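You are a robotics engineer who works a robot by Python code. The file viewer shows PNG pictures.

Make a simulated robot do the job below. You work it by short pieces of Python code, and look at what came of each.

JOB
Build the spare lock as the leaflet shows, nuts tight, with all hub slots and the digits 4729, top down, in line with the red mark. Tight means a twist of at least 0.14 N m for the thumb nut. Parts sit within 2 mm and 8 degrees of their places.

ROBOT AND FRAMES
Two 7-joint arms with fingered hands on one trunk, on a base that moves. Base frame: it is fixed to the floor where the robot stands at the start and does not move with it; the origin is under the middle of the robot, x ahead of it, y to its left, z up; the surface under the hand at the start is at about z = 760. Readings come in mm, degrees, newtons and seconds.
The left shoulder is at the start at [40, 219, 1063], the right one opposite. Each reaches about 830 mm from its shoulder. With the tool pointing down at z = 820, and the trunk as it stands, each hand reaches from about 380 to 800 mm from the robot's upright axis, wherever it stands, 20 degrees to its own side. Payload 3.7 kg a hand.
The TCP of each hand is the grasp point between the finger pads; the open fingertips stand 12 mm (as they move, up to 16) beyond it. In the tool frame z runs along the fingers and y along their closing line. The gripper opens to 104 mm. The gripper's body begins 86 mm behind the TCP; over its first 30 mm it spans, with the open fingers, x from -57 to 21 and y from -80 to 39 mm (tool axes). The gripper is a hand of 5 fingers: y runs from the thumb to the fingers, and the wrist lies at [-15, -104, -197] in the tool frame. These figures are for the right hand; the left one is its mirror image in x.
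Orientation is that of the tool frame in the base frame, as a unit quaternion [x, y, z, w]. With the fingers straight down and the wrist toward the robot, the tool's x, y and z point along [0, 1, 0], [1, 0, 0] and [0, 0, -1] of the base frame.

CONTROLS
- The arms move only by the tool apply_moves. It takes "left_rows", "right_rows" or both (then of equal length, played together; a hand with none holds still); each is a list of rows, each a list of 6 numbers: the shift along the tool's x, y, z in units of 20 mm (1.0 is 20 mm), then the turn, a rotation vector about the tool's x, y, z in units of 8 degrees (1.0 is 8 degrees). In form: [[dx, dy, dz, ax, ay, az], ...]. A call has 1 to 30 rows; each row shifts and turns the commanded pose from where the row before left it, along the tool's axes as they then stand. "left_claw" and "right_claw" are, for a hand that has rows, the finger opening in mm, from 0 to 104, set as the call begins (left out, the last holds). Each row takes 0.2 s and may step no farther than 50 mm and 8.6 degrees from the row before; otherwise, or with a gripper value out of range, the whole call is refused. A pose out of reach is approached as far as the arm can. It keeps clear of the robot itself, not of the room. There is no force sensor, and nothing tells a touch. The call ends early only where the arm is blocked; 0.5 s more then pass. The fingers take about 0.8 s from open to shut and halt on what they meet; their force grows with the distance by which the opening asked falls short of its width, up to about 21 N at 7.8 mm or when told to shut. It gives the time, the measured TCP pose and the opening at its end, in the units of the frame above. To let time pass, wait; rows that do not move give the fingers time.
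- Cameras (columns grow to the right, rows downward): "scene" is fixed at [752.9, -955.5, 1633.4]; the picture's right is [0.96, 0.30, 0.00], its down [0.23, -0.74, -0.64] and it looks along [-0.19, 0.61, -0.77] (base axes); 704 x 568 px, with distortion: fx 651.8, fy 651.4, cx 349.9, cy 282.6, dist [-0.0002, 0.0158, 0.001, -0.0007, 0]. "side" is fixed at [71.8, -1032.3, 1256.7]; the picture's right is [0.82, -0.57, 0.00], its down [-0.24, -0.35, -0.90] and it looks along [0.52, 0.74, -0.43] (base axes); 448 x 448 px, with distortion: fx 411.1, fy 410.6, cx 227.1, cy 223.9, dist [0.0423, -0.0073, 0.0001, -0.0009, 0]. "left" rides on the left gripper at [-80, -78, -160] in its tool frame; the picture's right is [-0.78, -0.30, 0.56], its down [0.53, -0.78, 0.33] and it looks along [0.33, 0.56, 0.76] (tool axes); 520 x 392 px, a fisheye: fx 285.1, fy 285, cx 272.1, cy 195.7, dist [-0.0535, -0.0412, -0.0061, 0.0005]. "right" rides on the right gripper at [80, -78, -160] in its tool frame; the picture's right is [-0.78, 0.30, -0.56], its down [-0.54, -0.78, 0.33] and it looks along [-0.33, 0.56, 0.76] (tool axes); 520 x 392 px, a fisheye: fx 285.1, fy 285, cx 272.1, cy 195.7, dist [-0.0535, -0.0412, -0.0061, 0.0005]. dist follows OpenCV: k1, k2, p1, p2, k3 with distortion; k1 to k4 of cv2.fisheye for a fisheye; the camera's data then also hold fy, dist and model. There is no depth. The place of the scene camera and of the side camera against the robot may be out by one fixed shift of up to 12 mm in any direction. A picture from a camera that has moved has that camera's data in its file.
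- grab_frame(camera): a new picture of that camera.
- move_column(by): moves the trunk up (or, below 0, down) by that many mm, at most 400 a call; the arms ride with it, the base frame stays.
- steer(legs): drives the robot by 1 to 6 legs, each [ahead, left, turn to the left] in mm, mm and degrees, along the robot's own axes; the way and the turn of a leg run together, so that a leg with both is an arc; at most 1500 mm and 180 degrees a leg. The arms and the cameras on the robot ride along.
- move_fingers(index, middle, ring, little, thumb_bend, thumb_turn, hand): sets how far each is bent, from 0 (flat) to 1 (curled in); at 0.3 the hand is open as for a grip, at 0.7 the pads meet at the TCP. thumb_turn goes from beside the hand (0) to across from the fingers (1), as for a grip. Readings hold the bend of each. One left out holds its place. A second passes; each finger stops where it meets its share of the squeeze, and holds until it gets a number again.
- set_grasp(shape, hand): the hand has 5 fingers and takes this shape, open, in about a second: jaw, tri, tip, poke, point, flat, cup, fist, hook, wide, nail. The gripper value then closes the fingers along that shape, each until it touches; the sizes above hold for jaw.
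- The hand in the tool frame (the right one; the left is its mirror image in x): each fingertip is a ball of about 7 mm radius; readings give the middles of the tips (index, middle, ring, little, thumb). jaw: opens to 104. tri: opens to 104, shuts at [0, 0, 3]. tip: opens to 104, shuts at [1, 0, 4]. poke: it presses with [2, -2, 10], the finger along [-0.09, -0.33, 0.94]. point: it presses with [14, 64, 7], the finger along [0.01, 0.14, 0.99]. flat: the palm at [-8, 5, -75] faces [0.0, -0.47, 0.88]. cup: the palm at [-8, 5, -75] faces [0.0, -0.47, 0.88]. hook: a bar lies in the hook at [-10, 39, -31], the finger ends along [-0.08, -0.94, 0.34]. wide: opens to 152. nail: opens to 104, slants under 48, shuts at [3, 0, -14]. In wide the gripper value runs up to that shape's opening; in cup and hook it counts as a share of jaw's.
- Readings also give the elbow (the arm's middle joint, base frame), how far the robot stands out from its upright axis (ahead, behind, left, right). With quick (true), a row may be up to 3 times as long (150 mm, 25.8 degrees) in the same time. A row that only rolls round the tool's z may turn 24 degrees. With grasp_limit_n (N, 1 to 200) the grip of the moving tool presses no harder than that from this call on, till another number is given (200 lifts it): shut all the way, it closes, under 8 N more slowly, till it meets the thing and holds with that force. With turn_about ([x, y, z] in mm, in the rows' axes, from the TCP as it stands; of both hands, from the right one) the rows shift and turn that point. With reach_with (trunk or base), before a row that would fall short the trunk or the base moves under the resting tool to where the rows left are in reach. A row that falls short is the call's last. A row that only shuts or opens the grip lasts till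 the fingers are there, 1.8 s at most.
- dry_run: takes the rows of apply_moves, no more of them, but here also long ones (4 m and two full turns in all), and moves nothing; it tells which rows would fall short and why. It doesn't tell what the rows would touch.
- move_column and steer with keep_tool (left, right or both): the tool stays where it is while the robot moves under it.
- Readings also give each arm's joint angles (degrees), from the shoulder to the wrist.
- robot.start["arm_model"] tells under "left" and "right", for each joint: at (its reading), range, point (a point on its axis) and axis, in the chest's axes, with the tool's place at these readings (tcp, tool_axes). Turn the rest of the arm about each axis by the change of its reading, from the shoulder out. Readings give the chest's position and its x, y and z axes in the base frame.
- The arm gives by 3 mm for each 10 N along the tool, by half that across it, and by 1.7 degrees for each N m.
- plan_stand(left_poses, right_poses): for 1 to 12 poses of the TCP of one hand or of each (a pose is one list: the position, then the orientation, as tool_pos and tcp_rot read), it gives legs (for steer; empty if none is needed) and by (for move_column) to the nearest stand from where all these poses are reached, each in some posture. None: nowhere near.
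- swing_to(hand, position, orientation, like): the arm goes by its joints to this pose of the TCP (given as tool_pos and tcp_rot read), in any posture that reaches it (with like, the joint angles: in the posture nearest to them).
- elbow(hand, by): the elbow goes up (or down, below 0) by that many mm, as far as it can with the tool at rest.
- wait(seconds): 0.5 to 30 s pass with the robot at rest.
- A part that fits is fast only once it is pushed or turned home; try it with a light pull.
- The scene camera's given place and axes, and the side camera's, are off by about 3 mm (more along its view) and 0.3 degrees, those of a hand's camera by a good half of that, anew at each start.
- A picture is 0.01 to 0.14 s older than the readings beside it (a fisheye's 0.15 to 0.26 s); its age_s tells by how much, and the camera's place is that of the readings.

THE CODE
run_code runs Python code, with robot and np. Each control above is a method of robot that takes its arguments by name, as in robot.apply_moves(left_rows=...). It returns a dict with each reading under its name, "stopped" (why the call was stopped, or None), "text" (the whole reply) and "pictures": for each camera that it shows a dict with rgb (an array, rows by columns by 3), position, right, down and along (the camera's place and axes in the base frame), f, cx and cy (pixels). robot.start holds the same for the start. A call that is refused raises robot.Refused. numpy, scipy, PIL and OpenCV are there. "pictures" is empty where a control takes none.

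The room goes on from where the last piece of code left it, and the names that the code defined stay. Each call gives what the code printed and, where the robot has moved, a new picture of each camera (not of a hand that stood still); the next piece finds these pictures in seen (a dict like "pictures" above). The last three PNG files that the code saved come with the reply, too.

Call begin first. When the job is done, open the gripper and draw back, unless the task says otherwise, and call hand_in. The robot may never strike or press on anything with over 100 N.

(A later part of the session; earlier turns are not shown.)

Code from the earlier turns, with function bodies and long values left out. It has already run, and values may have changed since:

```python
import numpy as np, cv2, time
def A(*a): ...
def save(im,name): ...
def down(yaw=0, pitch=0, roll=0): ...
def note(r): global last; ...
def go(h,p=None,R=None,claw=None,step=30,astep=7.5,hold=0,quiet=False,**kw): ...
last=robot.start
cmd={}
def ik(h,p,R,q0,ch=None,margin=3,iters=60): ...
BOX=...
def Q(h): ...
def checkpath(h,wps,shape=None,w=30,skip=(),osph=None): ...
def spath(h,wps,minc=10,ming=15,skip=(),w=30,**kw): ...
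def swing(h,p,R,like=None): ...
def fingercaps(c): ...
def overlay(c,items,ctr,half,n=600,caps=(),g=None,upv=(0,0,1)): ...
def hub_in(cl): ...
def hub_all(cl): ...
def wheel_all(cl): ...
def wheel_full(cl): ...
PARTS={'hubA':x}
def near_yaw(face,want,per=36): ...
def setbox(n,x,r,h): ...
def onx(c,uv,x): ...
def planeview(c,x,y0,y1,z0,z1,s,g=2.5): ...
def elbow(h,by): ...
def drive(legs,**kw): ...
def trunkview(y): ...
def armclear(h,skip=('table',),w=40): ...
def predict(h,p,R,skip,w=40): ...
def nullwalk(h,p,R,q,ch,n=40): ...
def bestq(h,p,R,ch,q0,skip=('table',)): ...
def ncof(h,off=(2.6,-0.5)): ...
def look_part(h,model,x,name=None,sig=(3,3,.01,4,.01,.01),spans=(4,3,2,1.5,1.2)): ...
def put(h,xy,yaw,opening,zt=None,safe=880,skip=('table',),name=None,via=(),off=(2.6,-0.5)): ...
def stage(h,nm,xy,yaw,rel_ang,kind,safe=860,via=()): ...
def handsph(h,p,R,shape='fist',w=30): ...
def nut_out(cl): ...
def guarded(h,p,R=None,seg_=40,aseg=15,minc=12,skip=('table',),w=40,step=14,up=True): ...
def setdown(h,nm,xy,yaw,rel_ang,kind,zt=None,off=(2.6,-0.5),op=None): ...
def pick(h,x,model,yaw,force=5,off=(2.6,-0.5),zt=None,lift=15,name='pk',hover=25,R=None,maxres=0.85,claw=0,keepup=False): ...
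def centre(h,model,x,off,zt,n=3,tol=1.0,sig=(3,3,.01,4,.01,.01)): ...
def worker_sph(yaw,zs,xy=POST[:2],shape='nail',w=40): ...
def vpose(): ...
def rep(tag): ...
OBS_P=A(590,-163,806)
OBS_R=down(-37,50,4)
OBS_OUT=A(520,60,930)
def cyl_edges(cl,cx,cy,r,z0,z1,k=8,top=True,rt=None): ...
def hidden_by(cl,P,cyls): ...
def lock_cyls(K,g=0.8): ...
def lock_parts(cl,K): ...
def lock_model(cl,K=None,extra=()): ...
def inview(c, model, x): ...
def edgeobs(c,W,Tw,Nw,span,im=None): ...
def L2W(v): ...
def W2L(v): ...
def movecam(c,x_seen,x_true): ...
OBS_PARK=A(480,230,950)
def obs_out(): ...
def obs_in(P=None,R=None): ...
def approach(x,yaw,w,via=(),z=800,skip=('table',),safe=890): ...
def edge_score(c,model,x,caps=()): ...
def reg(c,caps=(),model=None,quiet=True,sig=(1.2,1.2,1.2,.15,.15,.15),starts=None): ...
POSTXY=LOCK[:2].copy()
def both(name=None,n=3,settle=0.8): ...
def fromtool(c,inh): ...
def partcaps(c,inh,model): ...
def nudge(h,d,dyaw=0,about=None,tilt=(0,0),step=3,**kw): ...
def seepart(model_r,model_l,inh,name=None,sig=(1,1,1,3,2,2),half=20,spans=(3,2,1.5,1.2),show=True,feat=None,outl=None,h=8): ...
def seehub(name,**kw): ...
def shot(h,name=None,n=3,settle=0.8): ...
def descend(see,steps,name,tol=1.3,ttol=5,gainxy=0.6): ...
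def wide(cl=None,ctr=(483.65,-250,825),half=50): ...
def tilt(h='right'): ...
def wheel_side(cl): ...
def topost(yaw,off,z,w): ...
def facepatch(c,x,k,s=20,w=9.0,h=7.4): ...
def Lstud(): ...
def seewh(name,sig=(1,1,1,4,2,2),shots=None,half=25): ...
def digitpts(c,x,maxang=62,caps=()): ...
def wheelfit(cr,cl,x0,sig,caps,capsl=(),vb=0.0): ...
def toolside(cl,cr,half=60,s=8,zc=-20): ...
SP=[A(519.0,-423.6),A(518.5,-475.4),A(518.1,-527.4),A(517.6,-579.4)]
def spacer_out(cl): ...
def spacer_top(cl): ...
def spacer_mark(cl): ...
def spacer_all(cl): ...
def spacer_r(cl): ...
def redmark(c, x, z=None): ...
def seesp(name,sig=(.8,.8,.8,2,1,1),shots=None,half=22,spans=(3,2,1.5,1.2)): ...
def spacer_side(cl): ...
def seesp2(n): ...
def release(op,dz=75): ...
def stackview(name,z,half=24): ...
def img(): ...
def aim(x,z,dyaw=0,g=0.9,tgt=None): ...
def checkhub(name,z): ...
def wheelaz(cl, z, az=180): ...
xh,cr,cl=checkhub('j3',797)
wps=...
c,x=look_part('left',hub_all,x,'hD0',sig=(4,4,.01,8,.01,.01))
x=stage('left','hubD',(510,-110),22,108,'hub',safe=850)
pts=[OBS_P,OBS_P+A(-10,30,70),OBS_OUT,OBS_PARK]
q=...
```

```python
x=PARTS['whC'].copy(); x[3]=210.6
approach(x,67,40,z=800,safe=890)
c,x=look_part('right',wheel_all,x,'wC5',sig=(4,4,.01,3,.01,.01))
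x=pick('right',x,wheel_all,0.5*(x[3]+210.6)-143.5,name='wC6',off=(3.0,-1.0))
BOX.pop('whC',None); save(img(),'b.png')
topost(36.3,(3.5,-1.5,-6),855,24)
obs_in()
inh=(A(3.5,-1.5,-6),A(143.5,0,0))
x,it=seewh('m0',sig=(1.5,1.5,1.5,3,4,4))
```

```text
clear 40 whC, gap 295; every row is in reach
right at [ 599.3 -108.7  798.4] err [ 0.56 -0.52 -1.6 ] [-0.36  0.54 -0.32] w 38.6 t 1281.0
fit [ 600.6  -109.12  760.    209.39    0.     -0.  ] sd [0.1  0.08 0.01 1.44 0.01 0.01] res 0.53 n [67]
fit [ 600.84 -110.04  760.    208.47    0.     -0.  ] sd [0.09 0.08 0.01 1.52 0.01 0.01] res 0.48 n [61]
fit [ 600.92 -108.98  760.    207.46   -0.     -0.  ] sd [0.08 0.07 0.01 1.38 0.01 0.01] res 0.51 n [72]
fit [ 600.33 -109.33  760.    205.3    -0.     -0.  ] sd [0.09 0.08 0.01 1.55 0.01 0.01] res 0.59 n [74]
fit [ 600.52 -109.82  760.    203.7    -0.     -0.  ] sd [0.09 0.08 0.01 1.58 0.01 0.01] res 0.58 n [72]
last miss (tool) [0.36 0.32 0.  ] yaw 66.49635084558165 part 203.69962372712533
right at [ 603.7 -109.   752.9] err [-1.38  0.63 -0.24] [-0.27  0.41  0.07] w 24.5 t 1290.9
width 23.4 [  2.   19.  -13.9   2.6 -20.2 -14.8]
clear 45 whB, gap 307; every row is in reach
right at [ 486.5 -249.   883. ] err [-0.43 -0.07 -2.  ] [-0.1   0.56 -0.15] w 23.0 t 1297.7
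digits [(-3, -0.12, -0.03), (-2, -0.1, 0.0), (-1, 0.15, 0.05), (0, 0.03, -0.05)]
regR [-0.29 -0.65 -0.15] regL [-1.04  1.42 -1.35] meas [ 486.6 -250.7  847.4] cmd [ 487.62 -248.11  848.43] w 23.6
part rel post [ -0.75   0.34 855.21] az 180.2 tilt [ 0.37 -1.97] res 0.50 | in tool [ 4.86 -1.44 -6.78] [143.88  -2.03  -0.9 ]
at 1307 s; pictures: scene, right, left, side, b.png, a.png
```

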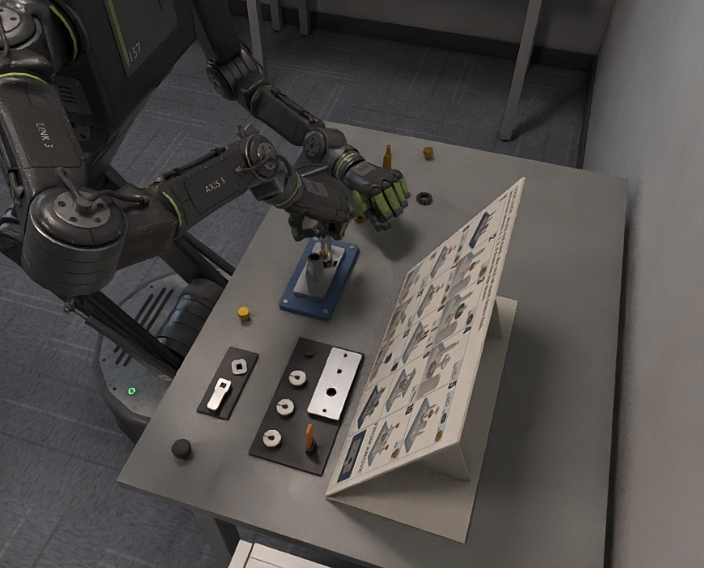

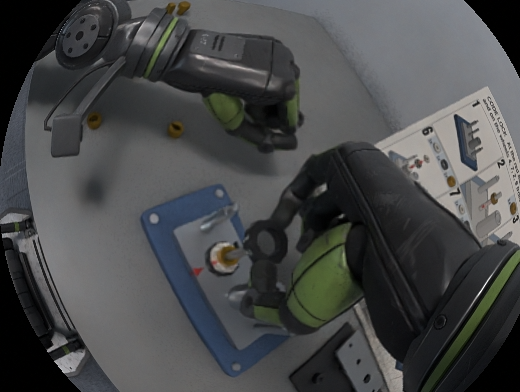

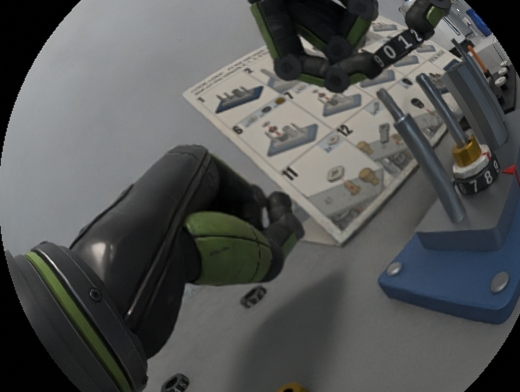

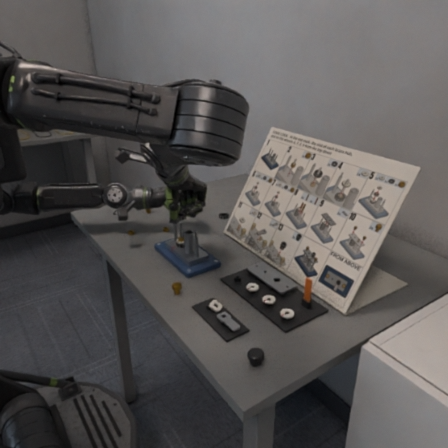

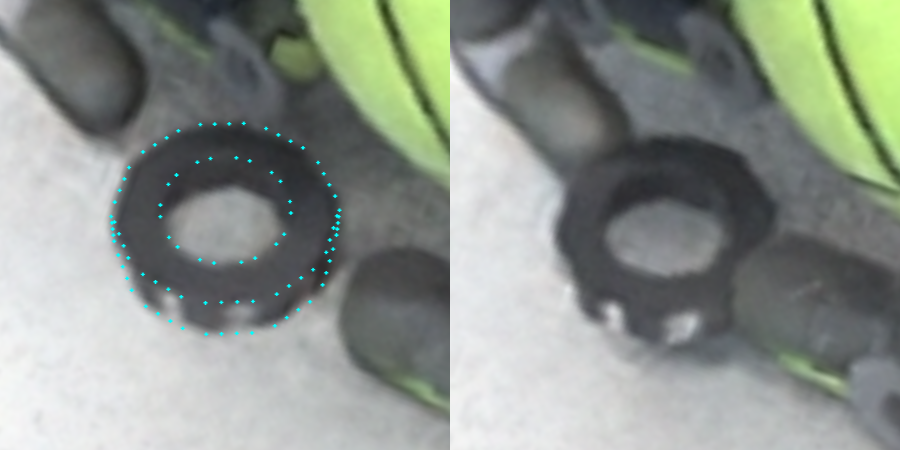

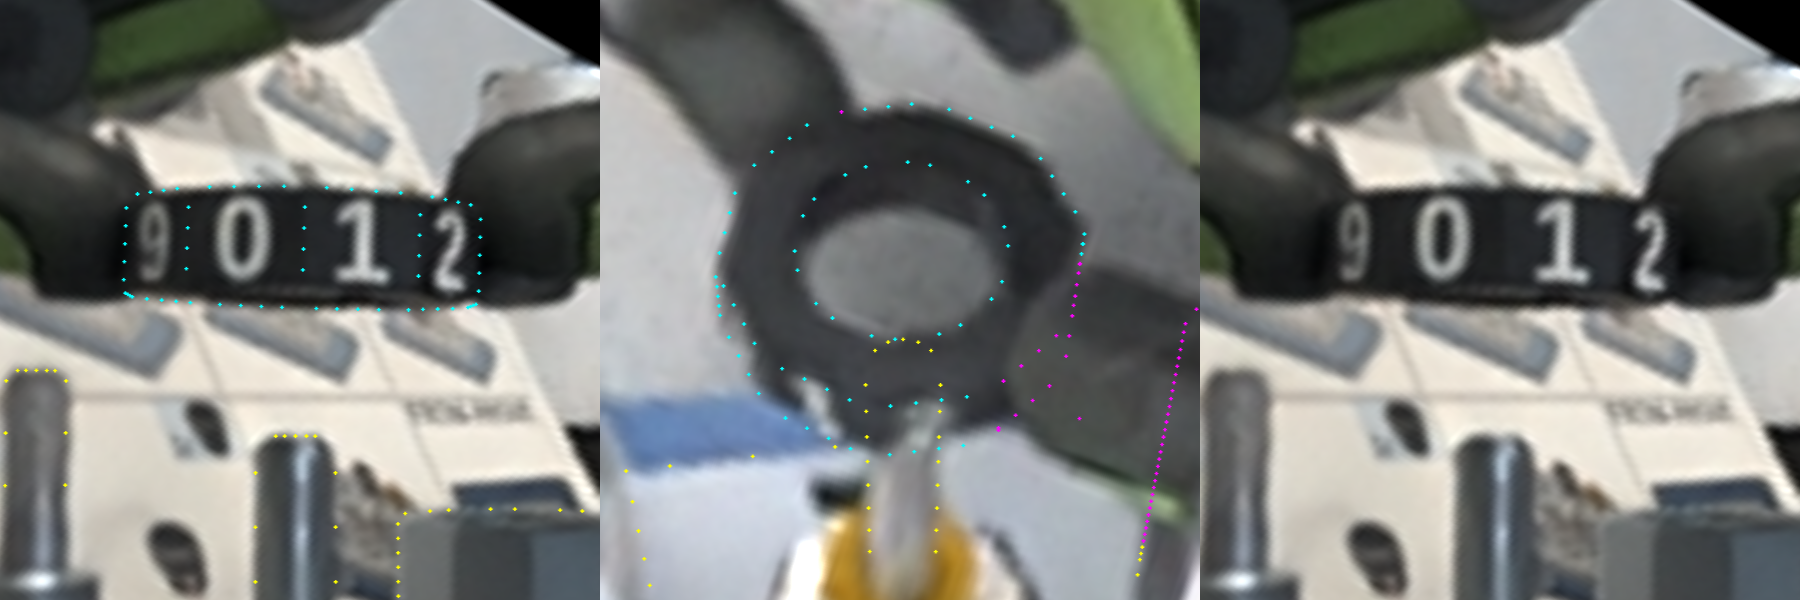

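```python
OFFS=[]
def rec(x): OFFS.append(x[:3]-cmd['right'][0]); return x
def goto_part(tgt,n=3,wl=0.5,step=3):
    # command so that the part lands at tgt: blend of the last seen offset and the running mean
    o=wl*OFFS[-1]+(1-wl)*np.mean(OFFS[-n:],0); go('right',A(tgt)-o,step=step,quiet=True)
SG=(.8,.8,.8,2,.7,.7)
inh=(A(4.5,-1.4,-6.6),A(144,-2,-0.7))
nudge('right',[0.7,-0.3,-20],0,about=inh[0],tilt=(-0.4,1.6),step=4); OFFS=[]
x,it=seewh('m1',sig=SG); rec(x); ims=[img()]
T=0.5*(xh[:2]+POSTXY)
goto_part([*T,815],step=4); x,it=seewh('m2',sig=SG); rec(x)
goto_part([*T,807.8]); x,it=seewh('m3',sig=SG); rec(x); ims.append(img()); print(T-POSTXY)
save(np.vstack(ims),'a.png')
```

```text
digits [(-3, -0.1, 0.0), (-2, -0.08, -0.03), (-1, 0.1, -0.08), (0, 0.1, 0.0)]
regR [-0.15  0.15  0.12] regL [-1.3   1.57 -1.22] meas [ 488.5 -247.9  829. ] cmd [ 488.14 -248.46  828.34] w 23.6
part rel post [  0.71   1.46 835.24] az 180.0 tilt [0.73 0.1 ] res 0.46 | in tool [ 4.58 -1.21 -6.04] [143.68  -2.21  -0.27]
digits [(-3, -0.2, 0.0), (-2, -0.08, -0.1), (-1, 0.2, -0.03), (0, 0.08, -0.03)]
regR [ 0.57  0.65 -0.77] regL [-1.26  1.46 -1.35] meas [ 487.9 -248.7  808.9] cmd [ 487.82 -250.    808.1 ] w 23.6
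part rel post [  0.18   0.32 815.48] az 180.7 tilt [ 0.25 -0.06] res 0.62 | in tool [ 4.38 -1.14 -6.25] [144.27  -2.11  -0.67]
digits [(-2, -0.12, -0.05), (-1, 0.12, 0.0), (0, 0.0, -0.03)]
regR [-0.69 -0.29 -0.46] regL [-1.34  1.49 -1.35] meas [ 485.6 -249.5  801.6] cmd [ 487.99 -250.3   800.54] w 23.6
part rel post [ -0.7    0.78 808.16] az 179.6 tilt [ 0.86 -0.13] res 0.52 | in tool [ 4.57 -1.31 -6.13] [143.26  -2.52  -0.3 ]
[ 0.39 -0.08]
at 1316 s; pictures: scene, right, side, a.png
```

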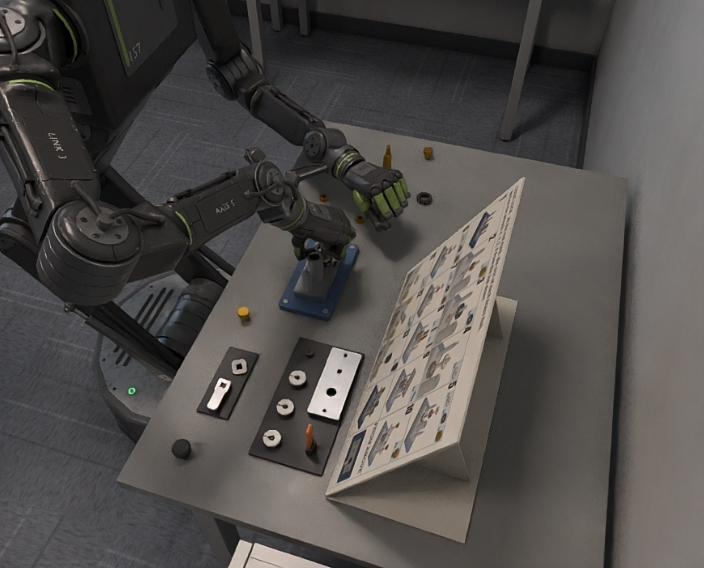

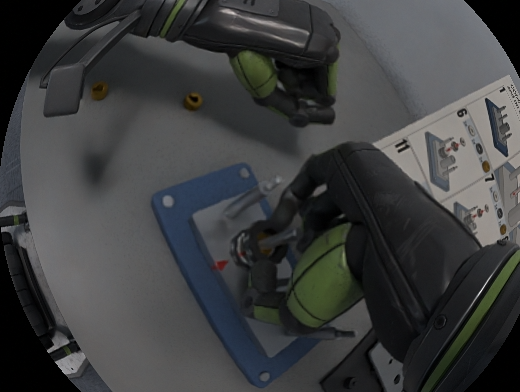

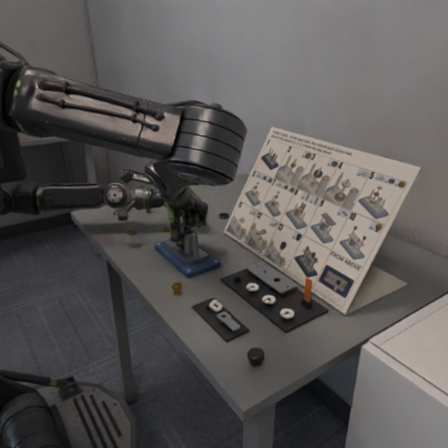

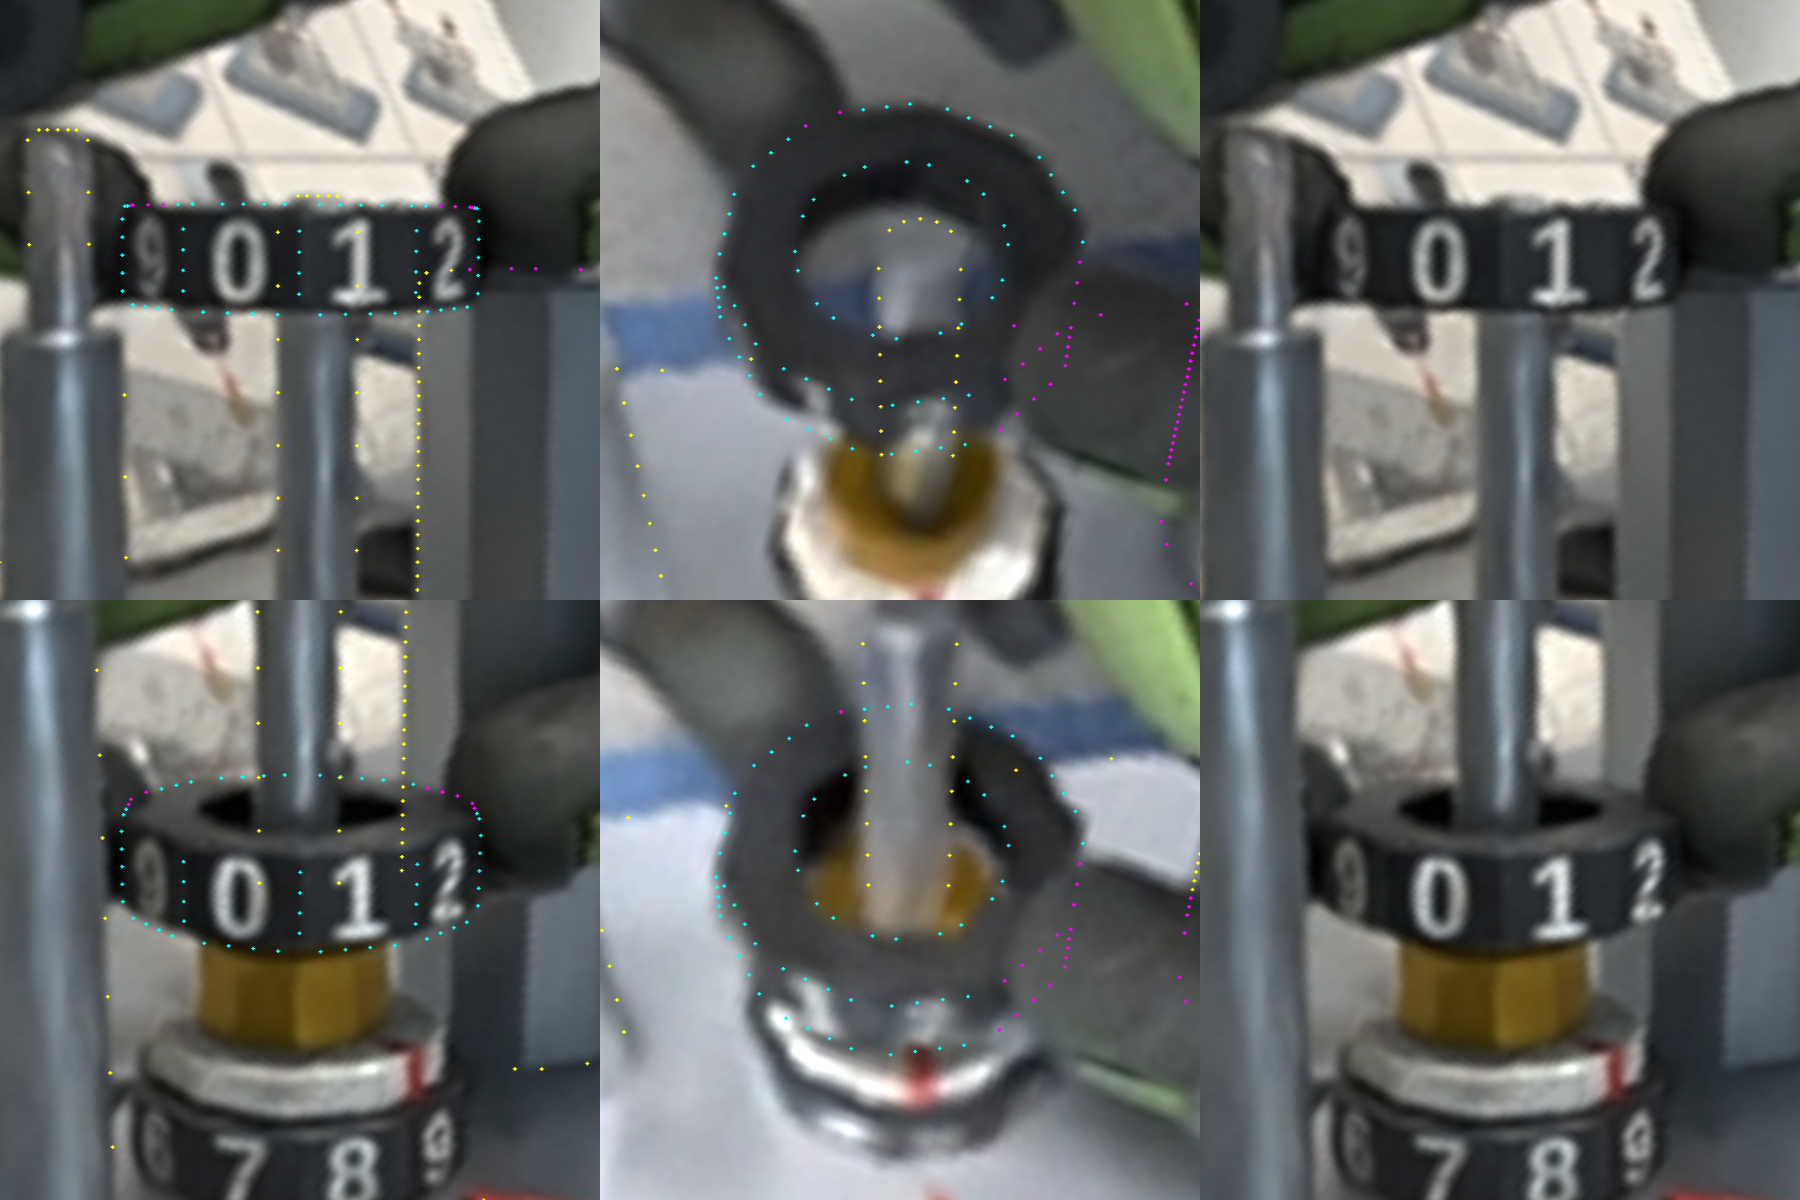

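```python
inh=(A(4.5,-1.3,-6.15),A(143.7,-2.3,-0.4))
goto_part([*T,806.3],wl=0.6,step=2); x,it=seewh('m4',sig=SG); rec(x); ims=[img()]
if np.linalg.norm(x[:2]-T)<0.9:
    goto_part([*T,802],step=1.5); x,it=seewh('m5',sig=(.8,.8,.8,2,2,2)); ims.append(img())
save(np.vstack(ims),'a.png')
```

```text
digits [(-2, -0.12, 0.0), (-1, 0.15, -0.08), (0, 0.0, 0.0)]
regR [-0.02 -0.75 -1.13] regL [-1.32  1.53 -1.33] meas [ 486.4 -250.6  800.3] cmd [ 488.78 -250.91  798.81] w 23.6
part rel post [ -0.17  -0.   806.9 ] az 179.7 tilt [ 0.94 -0.14] res 0.54 | in tool [ 4.42 -1.15 -5.64] [143.44  -2.56  -0.26]
digits [(-2, -0.12, -0.12), (-1, 0.1, 0.08), (0, 0.1, -0.08)]
regR [-0.01 -0.6  -0.53] regL [-0.95  1.28 -1.41] meas [ 487.  -250.5  795.3] cmd [ 489.08 -250.93  794.11] w 23.6
part rel post [  0.12   0.44 802.52] az 180.2 tilt [ 1.17 -0.87] res 0.54 | in tool [ 4.76 -1.36 -6.39] [143.9   -3.35  -0.45]
at 1320 s; pictures: scene, right, side, a.png
```

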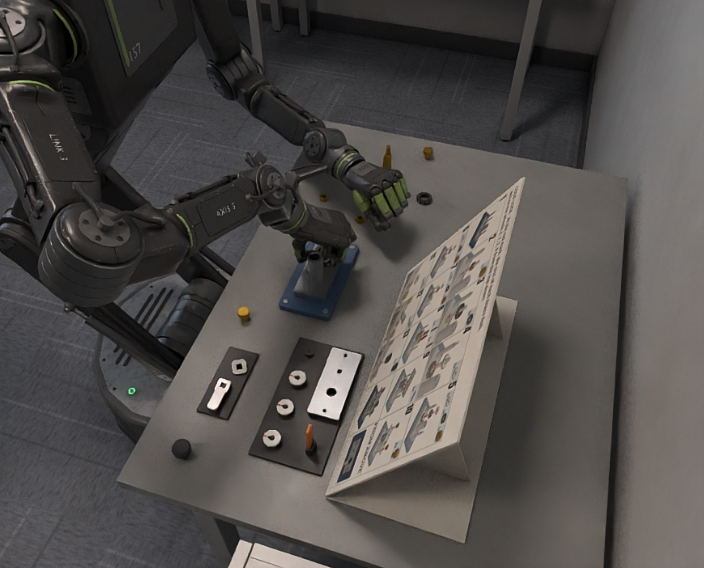

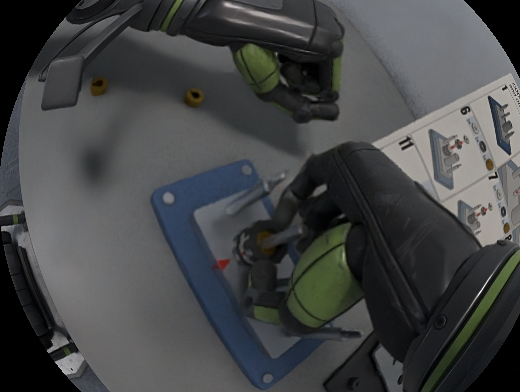

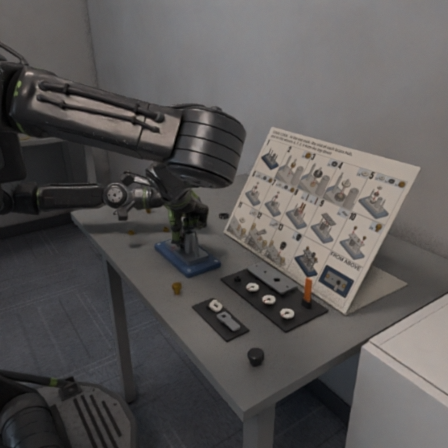

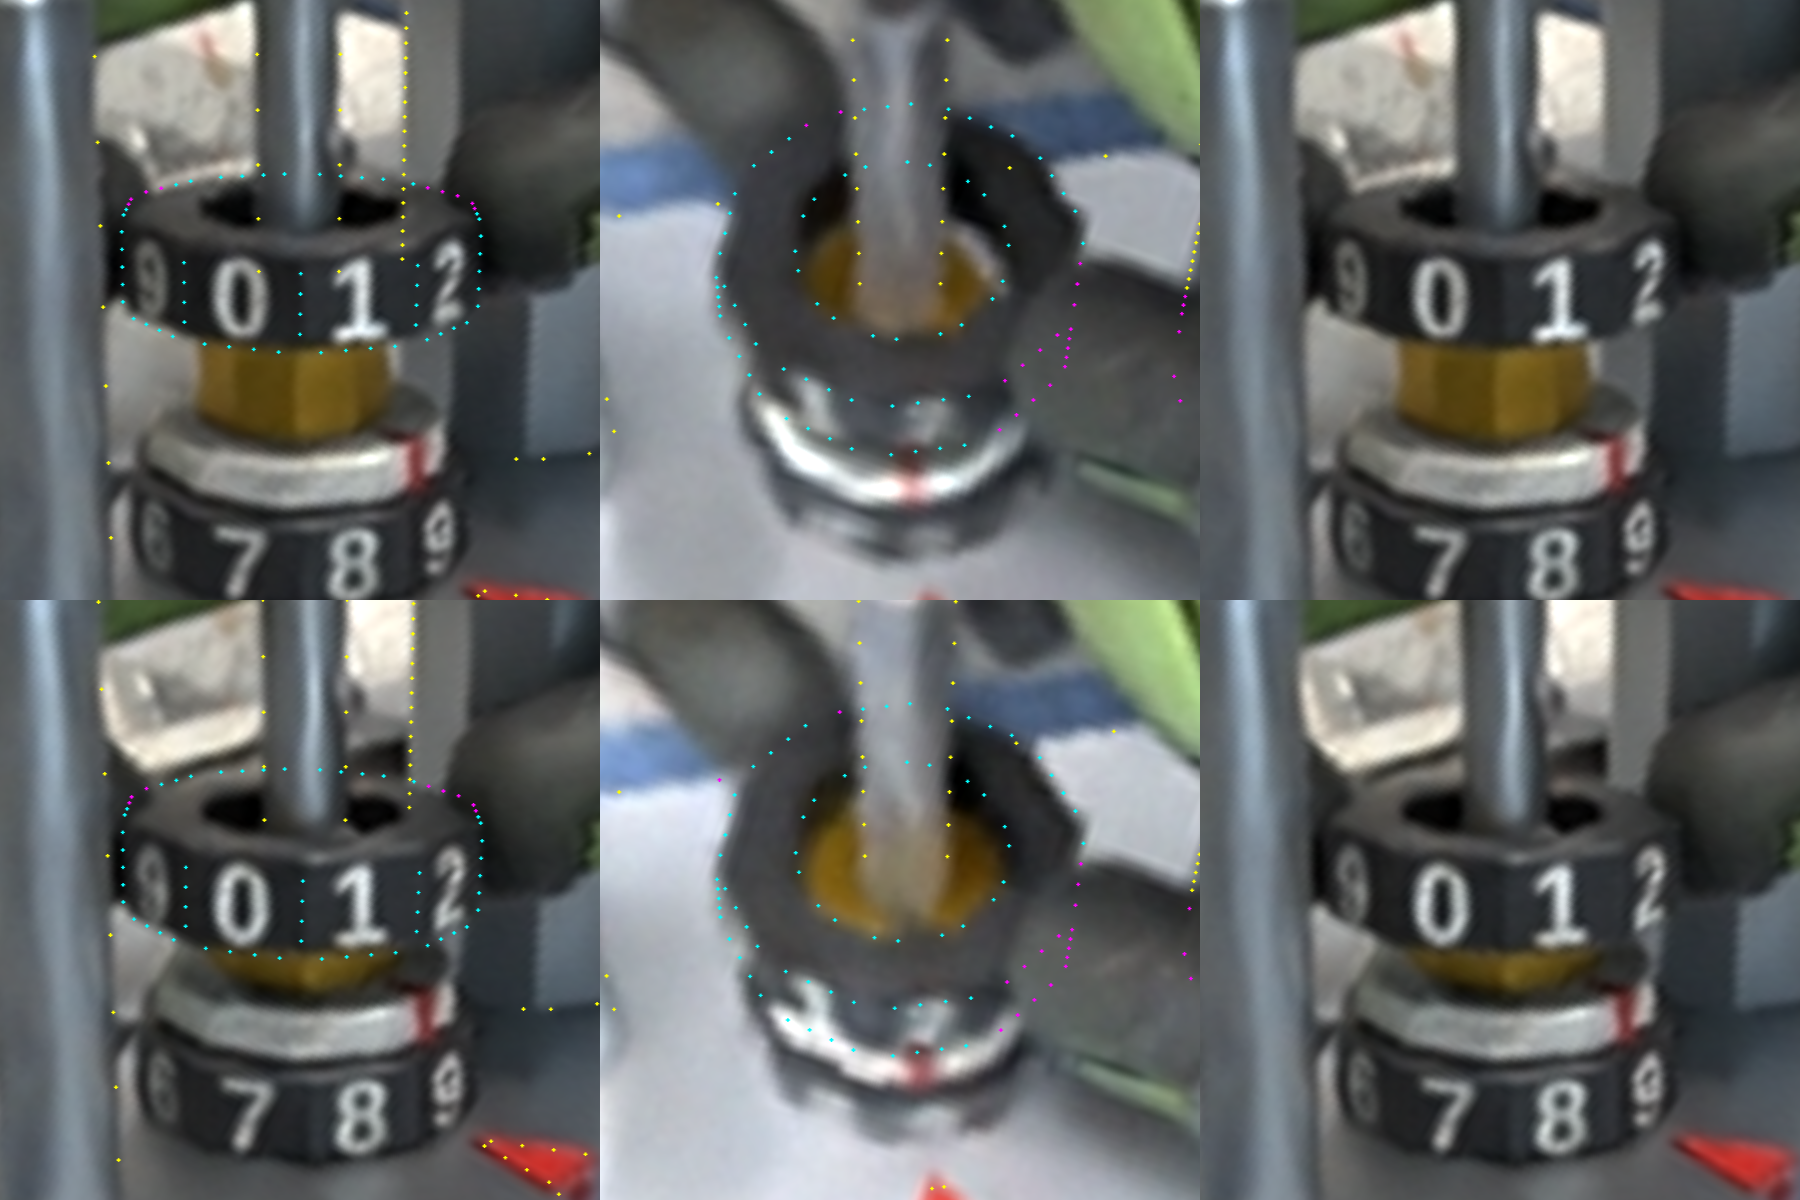

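```python
def checkwheel(name,z):
    cr,cl=stackview(name,z)
    xs=[wheelaz(cl,zz) for zz in np.arange(785.2,z+1,12)]
    save(np.hstack([overlay(cl,[(wheel_side,x) for x in xs],A(*POSTXY,z-2),26,600,cl['caps']),overlay(cr,[(wheel_all,xs[-1]),(hub_in,A(*POSTXY,z,179.5,0,0),(255,0,0))],A(*POSTXY,z+5),22,600,cr['caps']),overlay(cl,[],A(*POSTXY,z-2),26,600)]),'a.png'); return xs
nudge('right',[0,-0.2,797.6-x[2]],-0.4,about=inh[0],step=1.6)
x,it=seewh('m6',sig=(.8,.8,.8,2,2,2)); a1=img()
if x[2]<799.3:
    release(33,62); xs=checkwheel('j4',797.2); save(np.vstack([a1,img()]),'a.png')
```

```text
digits [(-3, -0.12, 0.0), (-2, -0.1, -0.05), (-1, 0.1, -0.03), (0, 0.05, 0.0)]
regR [ 0.38 -0.03 -0.68] regL [-0.93  1.37 -1.29] meas [ 488.7 -250.7  790.4] cmd [ 489.06 -251.15  789.19] w 22.7
part rel post [  0.6    0.5  797.49] az 178.2 tilt [1.46 0.48] res 0.52 | in tool [ 5.12 -1.62 -6.39] [142.35  -2.39   0.74]
wheel at [ -0.2   -0.14 785.14] az 178.6 from 4 digits
wheel at [  0.46   0.42 797.14] az 178.0 from 3 digits
at 1328 s; pictures: scene, right, side, a.png
```

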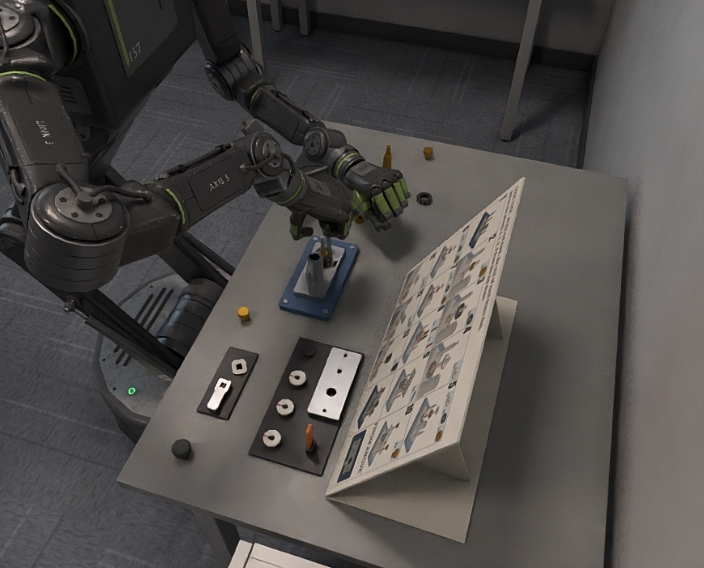

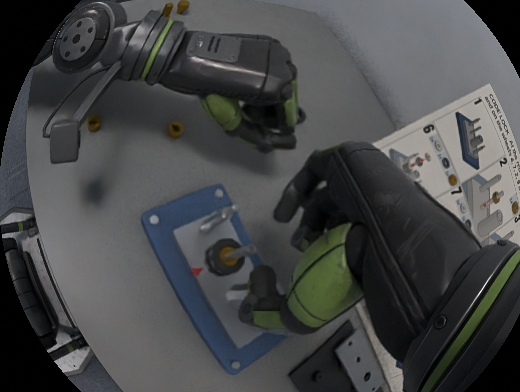

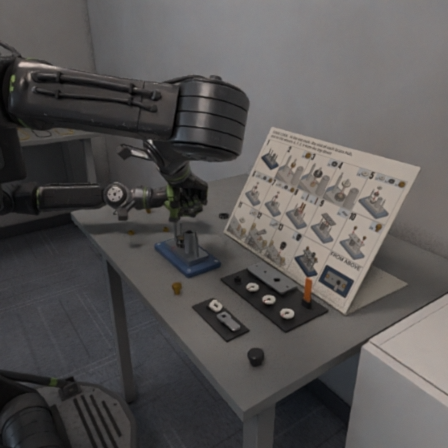

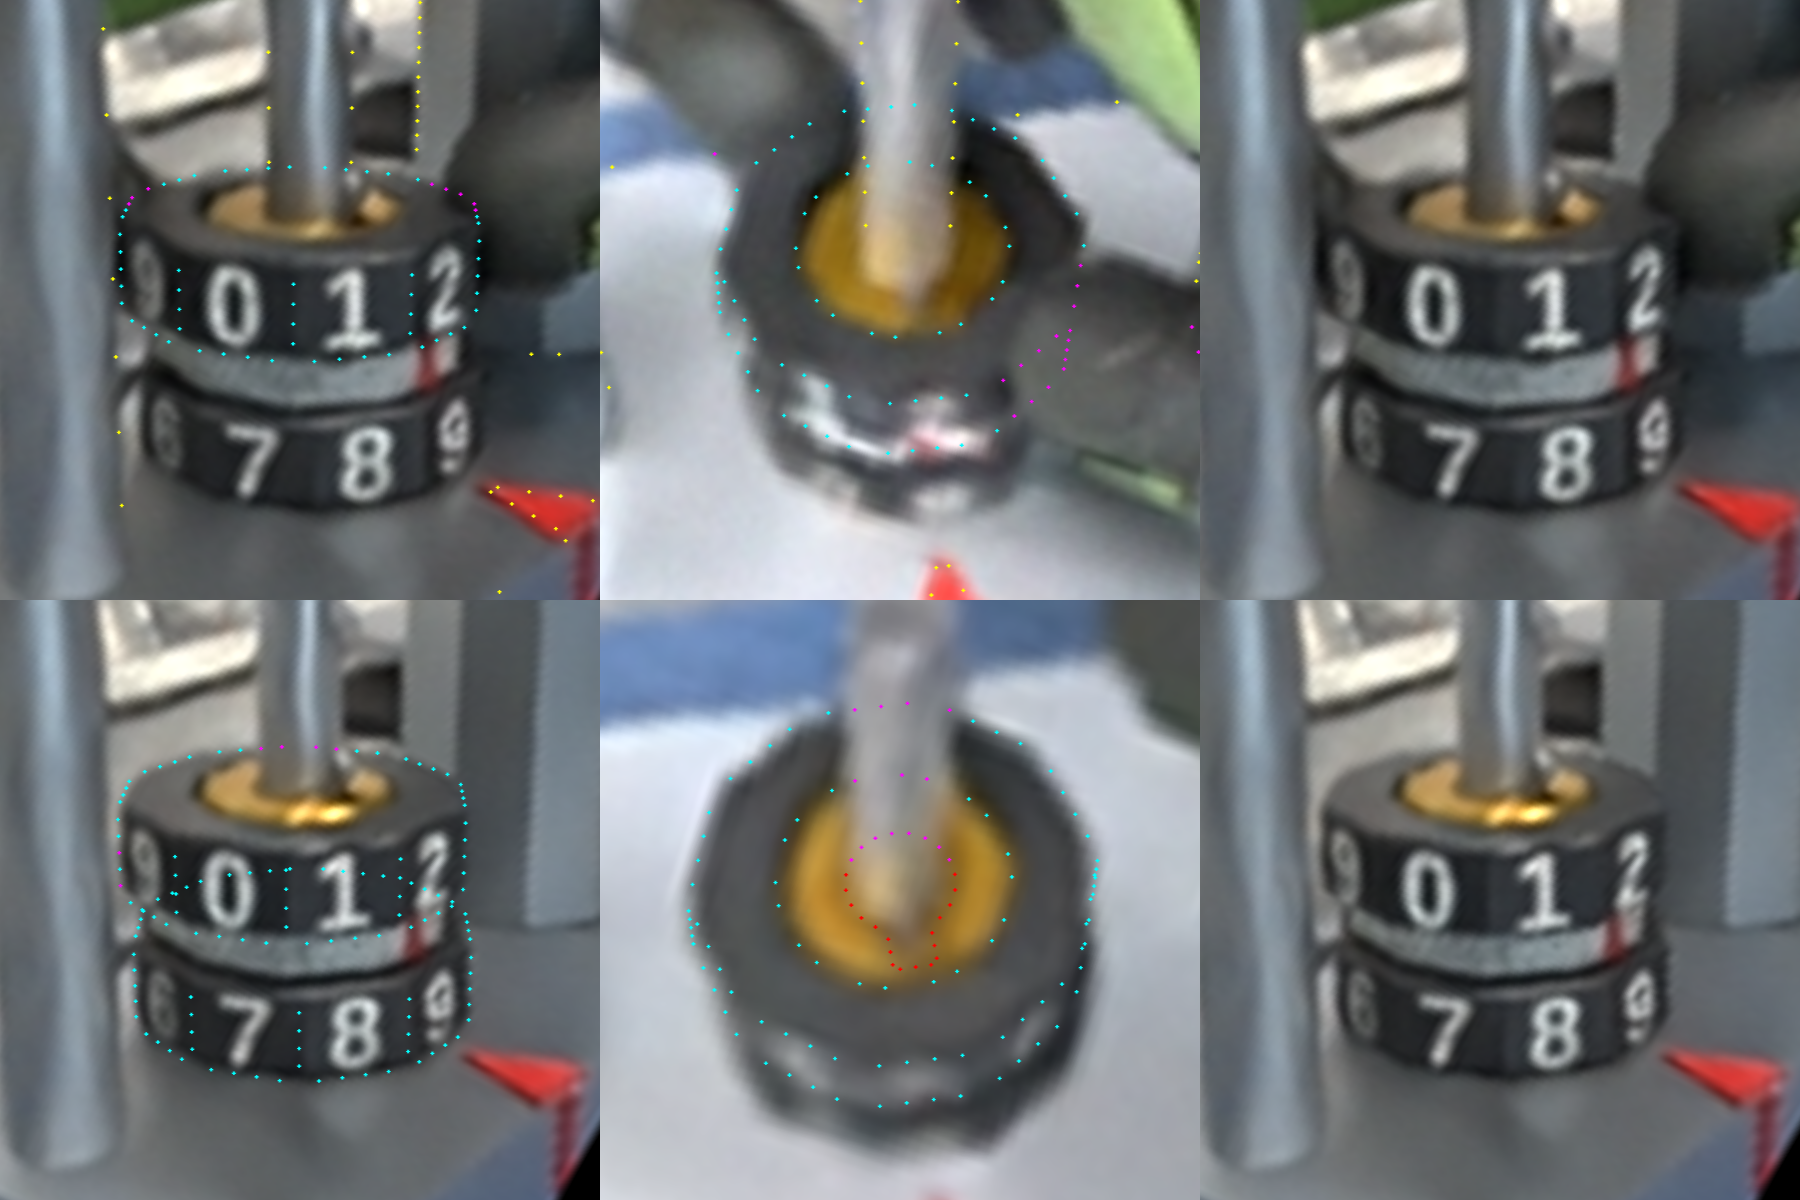

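```python
def getspacer(k,name,zt=766.0):
    R=down(36); p=A(*SP[k],800)-R@A(2.8,-1.2,0)
    go('right',claw=36,hold=1,quiet=True)
    spath('right',[(A(*cmd['right'][0][:2],885),R),(A(*p[:2],885),R),(p,R)],step=20,w=36,skip=('table','spring'))
    x=pick('right',A(*SP[k],774,180,0,0),spacer_out,36.0,name=name,zt=zt,off=(2.8,-1.0),hover=20,lift=18,maxres=0.95)
    save(img(),'b.png'); return x
def spfirst(name):
    global inh
    best=None; cr,cl=both(name)
    for t in (0,-8,8):
        inh=(A(3.2,-2,-6),A(143.5,0,t)); 
        with contextlib.redirect_stdout(io.StringIO()): x,it=seesp(name,sig=(1.5,1.5,1.5,3,3,3),shots=(cr,cl))
        s=edge_score(seepart.c[1],spacer_side,x)+edge_score(seepart.c[0],spacer_r,x,fingercaps(cr)); print(t,round(s,3),it[1])
        if best is None or s>best[0]: best=(s,it)
    inh=best[1]; return seesp(name,sig=(1,1,1,2,2,2),shots=(cr,cl))
import io,contextlib
getspacer(1,'sB')
topost(36.8,(3.2,-2,-6.0),852,20)
x,it=spfirst('t0')
```

```text
clear 25 tray, gap 47; every row is in reach
right at [ 519.2 -475.6  800. ] err [-1.92  1.36  0.  ] [-0.25  0.26 -0.26] w 35.8 t 1333.2
fit [ 519.89 -476.46  774.    177.79    0.      0.  ] sd [0.11 0.09 0.01 1.91 0.01 0.01] res 0.46 n [37]
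fit [ 519.91 -476.49  774.    180.9     0.      0.  ] sd [0.11 0.09 0.01 1.68 0.01 0.01] res 0.42 n [39]
fit [ 519.89 -476.35  774.    180.35    0.      0.  ] sd [0.11 0.08 0.01 1.64 0.01 0.01] res 0.48 n [40]
fit [ 518.95 -476.66  774.    180.46    0.      0.  ] sd [0.1  0.08 0.01 1.6  0.01 0.01] res 0.46 n [41]
last miss (tool) [ 1.22 -0.69  0.  ] yaw 36.0 part 180.46267672726773
right at [ 521.4 -478.   764.9] err [-2.47 -0.21  0.6 ] [-0.25  0.26 -0.26] w 19.9 t 1342.1
width 19.0 [  3.   16.1 -12.8   2.3 -19.2 -15.5]
clear 24 tray, gap 60; every row is in reach
right at [ 485.3 -248.1  885.2] err [-1.87  0.26  0.2 ] [-0.1   0.05 -0.19] w 19.3 t 1349.3
0 1.277 [142.6   -2.63   2.35]
-8 1.381 [143.11   0.52  -4.97]
8 1.276 [142.53  -2.65   2.53]
regR [ 0.58 -0.35 -0.73] regL [-1.18  1.48 -1.3 ] meas [ 489.3 -250.   845.2] cmd [ 488.23 -248.59  845.78] w 19.3
part rel post [  2.04  -0.61 852.32] az 179.6 red 178.2 tilt [-4.2  -2.36] res 0.58 | in tool [ 2.6  -1.04 -6.07] [142.92   0.55  -4.81]
at 1353 s; pictures: scene, right, side, b.png, a.png
```

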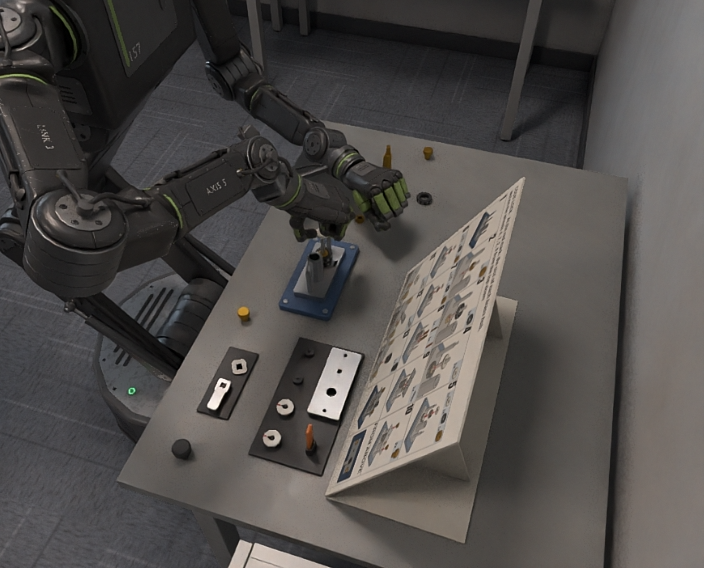

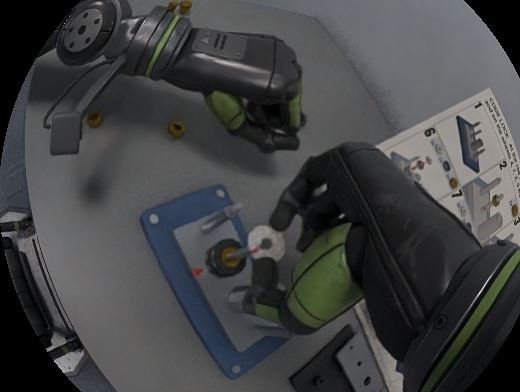

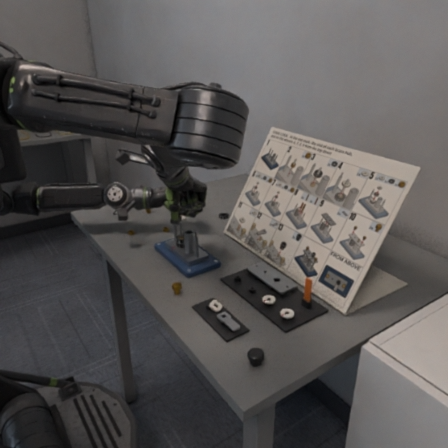

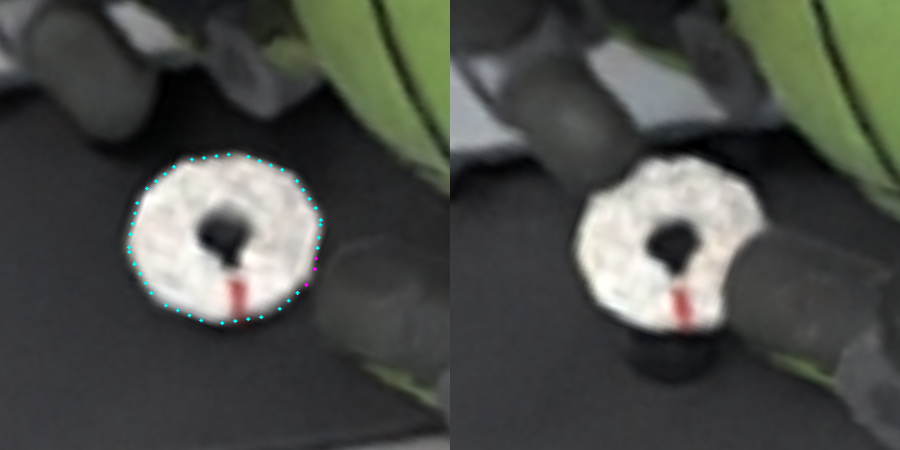

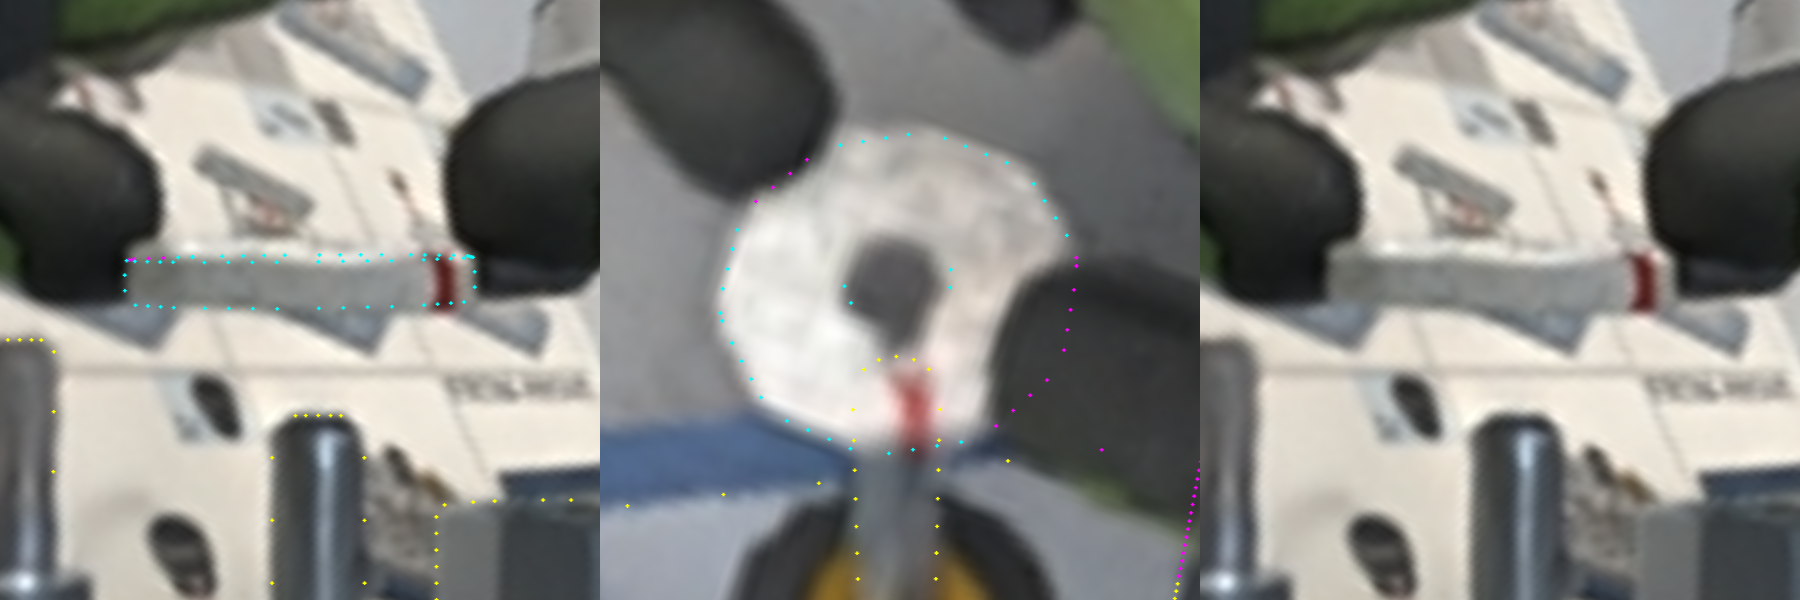

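```python
def enter(see,zhov,name,tol=0.75,tries=4):
    for k in range(tries):
        goto_part([*POSTXY,zhov+(0.0,0.6,0,0.6)[k]],wl=0.55,step=2.5); x,it=see(name+str(k)); rec(x)
        if np.linalg.norm(x[:2]-POSTXY)<tol: return x,it,True
    return x,it,False
inh=(A(2.8,-1.3,-6.0),A(143,0.5,-5)); nudge('right',[0,0,-0.01],0.8,about=inh[0]); OFFS=[]; rec(x)
x,it,ok=enter(seesp2,846.6,'t1'); a1=img()
if ok:
    goto_part([*POSTXY,844.8],wl=0.4,step=2)
    x,it=descend(seesp2,[3.5,4,4,5],'t2',tol=1.8,ttol=13); save(np.vstack([a1,img()]),'a.png')
```

```text
regR [ 0.32  0.01 -1.58] regL [-1.18  1.47 -1.3 ] meas [ 486.3 -247.3  839.6] cmd [ 486.21 -247.94  840.05] w 19.3
part rel post [ -0.39   1.07 847.58] az 181.5 red 178.8 tilt [-5.73 -6.94] res 0.56 | in tool [ 2.56 -1.13 -6.08] [143.78  -2.3   -8.97]
regR [0.97 0.37 0.36] regL [-1.14  1.46 -1.3 ] meas [ 485.8 -248.2  840.9] cmd [ 486.52 -248.77  839.88] w 18.6
part rel post [ -0.31  -0.76 846.61] az 181.1 red 184.5 tilt [-1.6  -6.31] res 0.53 | in tool [ 1.79 -1.3  -5.7 ] [143.33  -4.12  -5.17]
regR [ 0.67  0.55 -0.  ] regL [-1.2   1.52 -1.28] meas [ 486.  -247.5  839.6] cmd [ 486.7  -248.16  839.78] w 18.6
part rel post [ -0.22   0.03 846.35] az 181.8 red 179.9 tilt [-1.32 -6.36] res 0.51 | in tool [ 2.47 -1.57 -5.77] [143.92  -4.43  -4.95]
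regR [-0.58 -0.29 -0.29] regL [-1.22  1.57 -1.3 ] meas [ 485.4 -248.   836.4] cmd [ 486.84 -248.32  834.5 ] w 18.2
part rel post [  0.04   0.62 842.7 ] az 181.7 red 181.8 tilt [-6.81 -8.07] res 0.54 | in tool [ 2.34 -1.21 -6.2 ] [143.96  -2.31 -10.35]
regR [ 0.45 -0.69 -2.03] regL [-1.25  1.55 -1.16] meas [ 485.7 -248.2  830.4] cmd [ 486.84 -248.32  830.5 ] w 18.5
part rel post [  1.41   0.03 838.5 ] az 181.7 red 186.9 tilt [-6.68 -8.77] res 0.57 | in tool [ 0.64 -0.28 -6.15] [143.74  -3.19 -10.82]
reg left [-1.76  2.09 -0.88  0.21  0.08 -0.09] res 0.62 score 0.678
regR [0.14 0.28 1.66] regL [-1.76  2.09 -0.88] meas [ 485.  -246.2  829.9] cmd [ 486.84 -248.32  826.5 ] w 18.9
part rel post [  0.84  -0.39 835.07] az 181.5 red 186.6 tilt [-5.46 -9.32] res 0.44 | in tool [ 0.76 -0.9  -6.86] [143.54  -4.28 -10.21]
regR [ 0.84  0.06 -0.09] regL [-1.42  1.58 -1.25] meas [ 486.4 -247.8  822. ] cmd [ 486.84 -248.32  821.5 ] w 18.9
part rel post [  0.98  -0.45 829.47] az 181.6 red 183.9 tilt [-1.59 -8.51] res 0.53 | in tool [ 0.74 -1.11 -6.63] [143.64  -5.95  -6.59]
at 1370 s; pictures: scene, right, side, a.png
```

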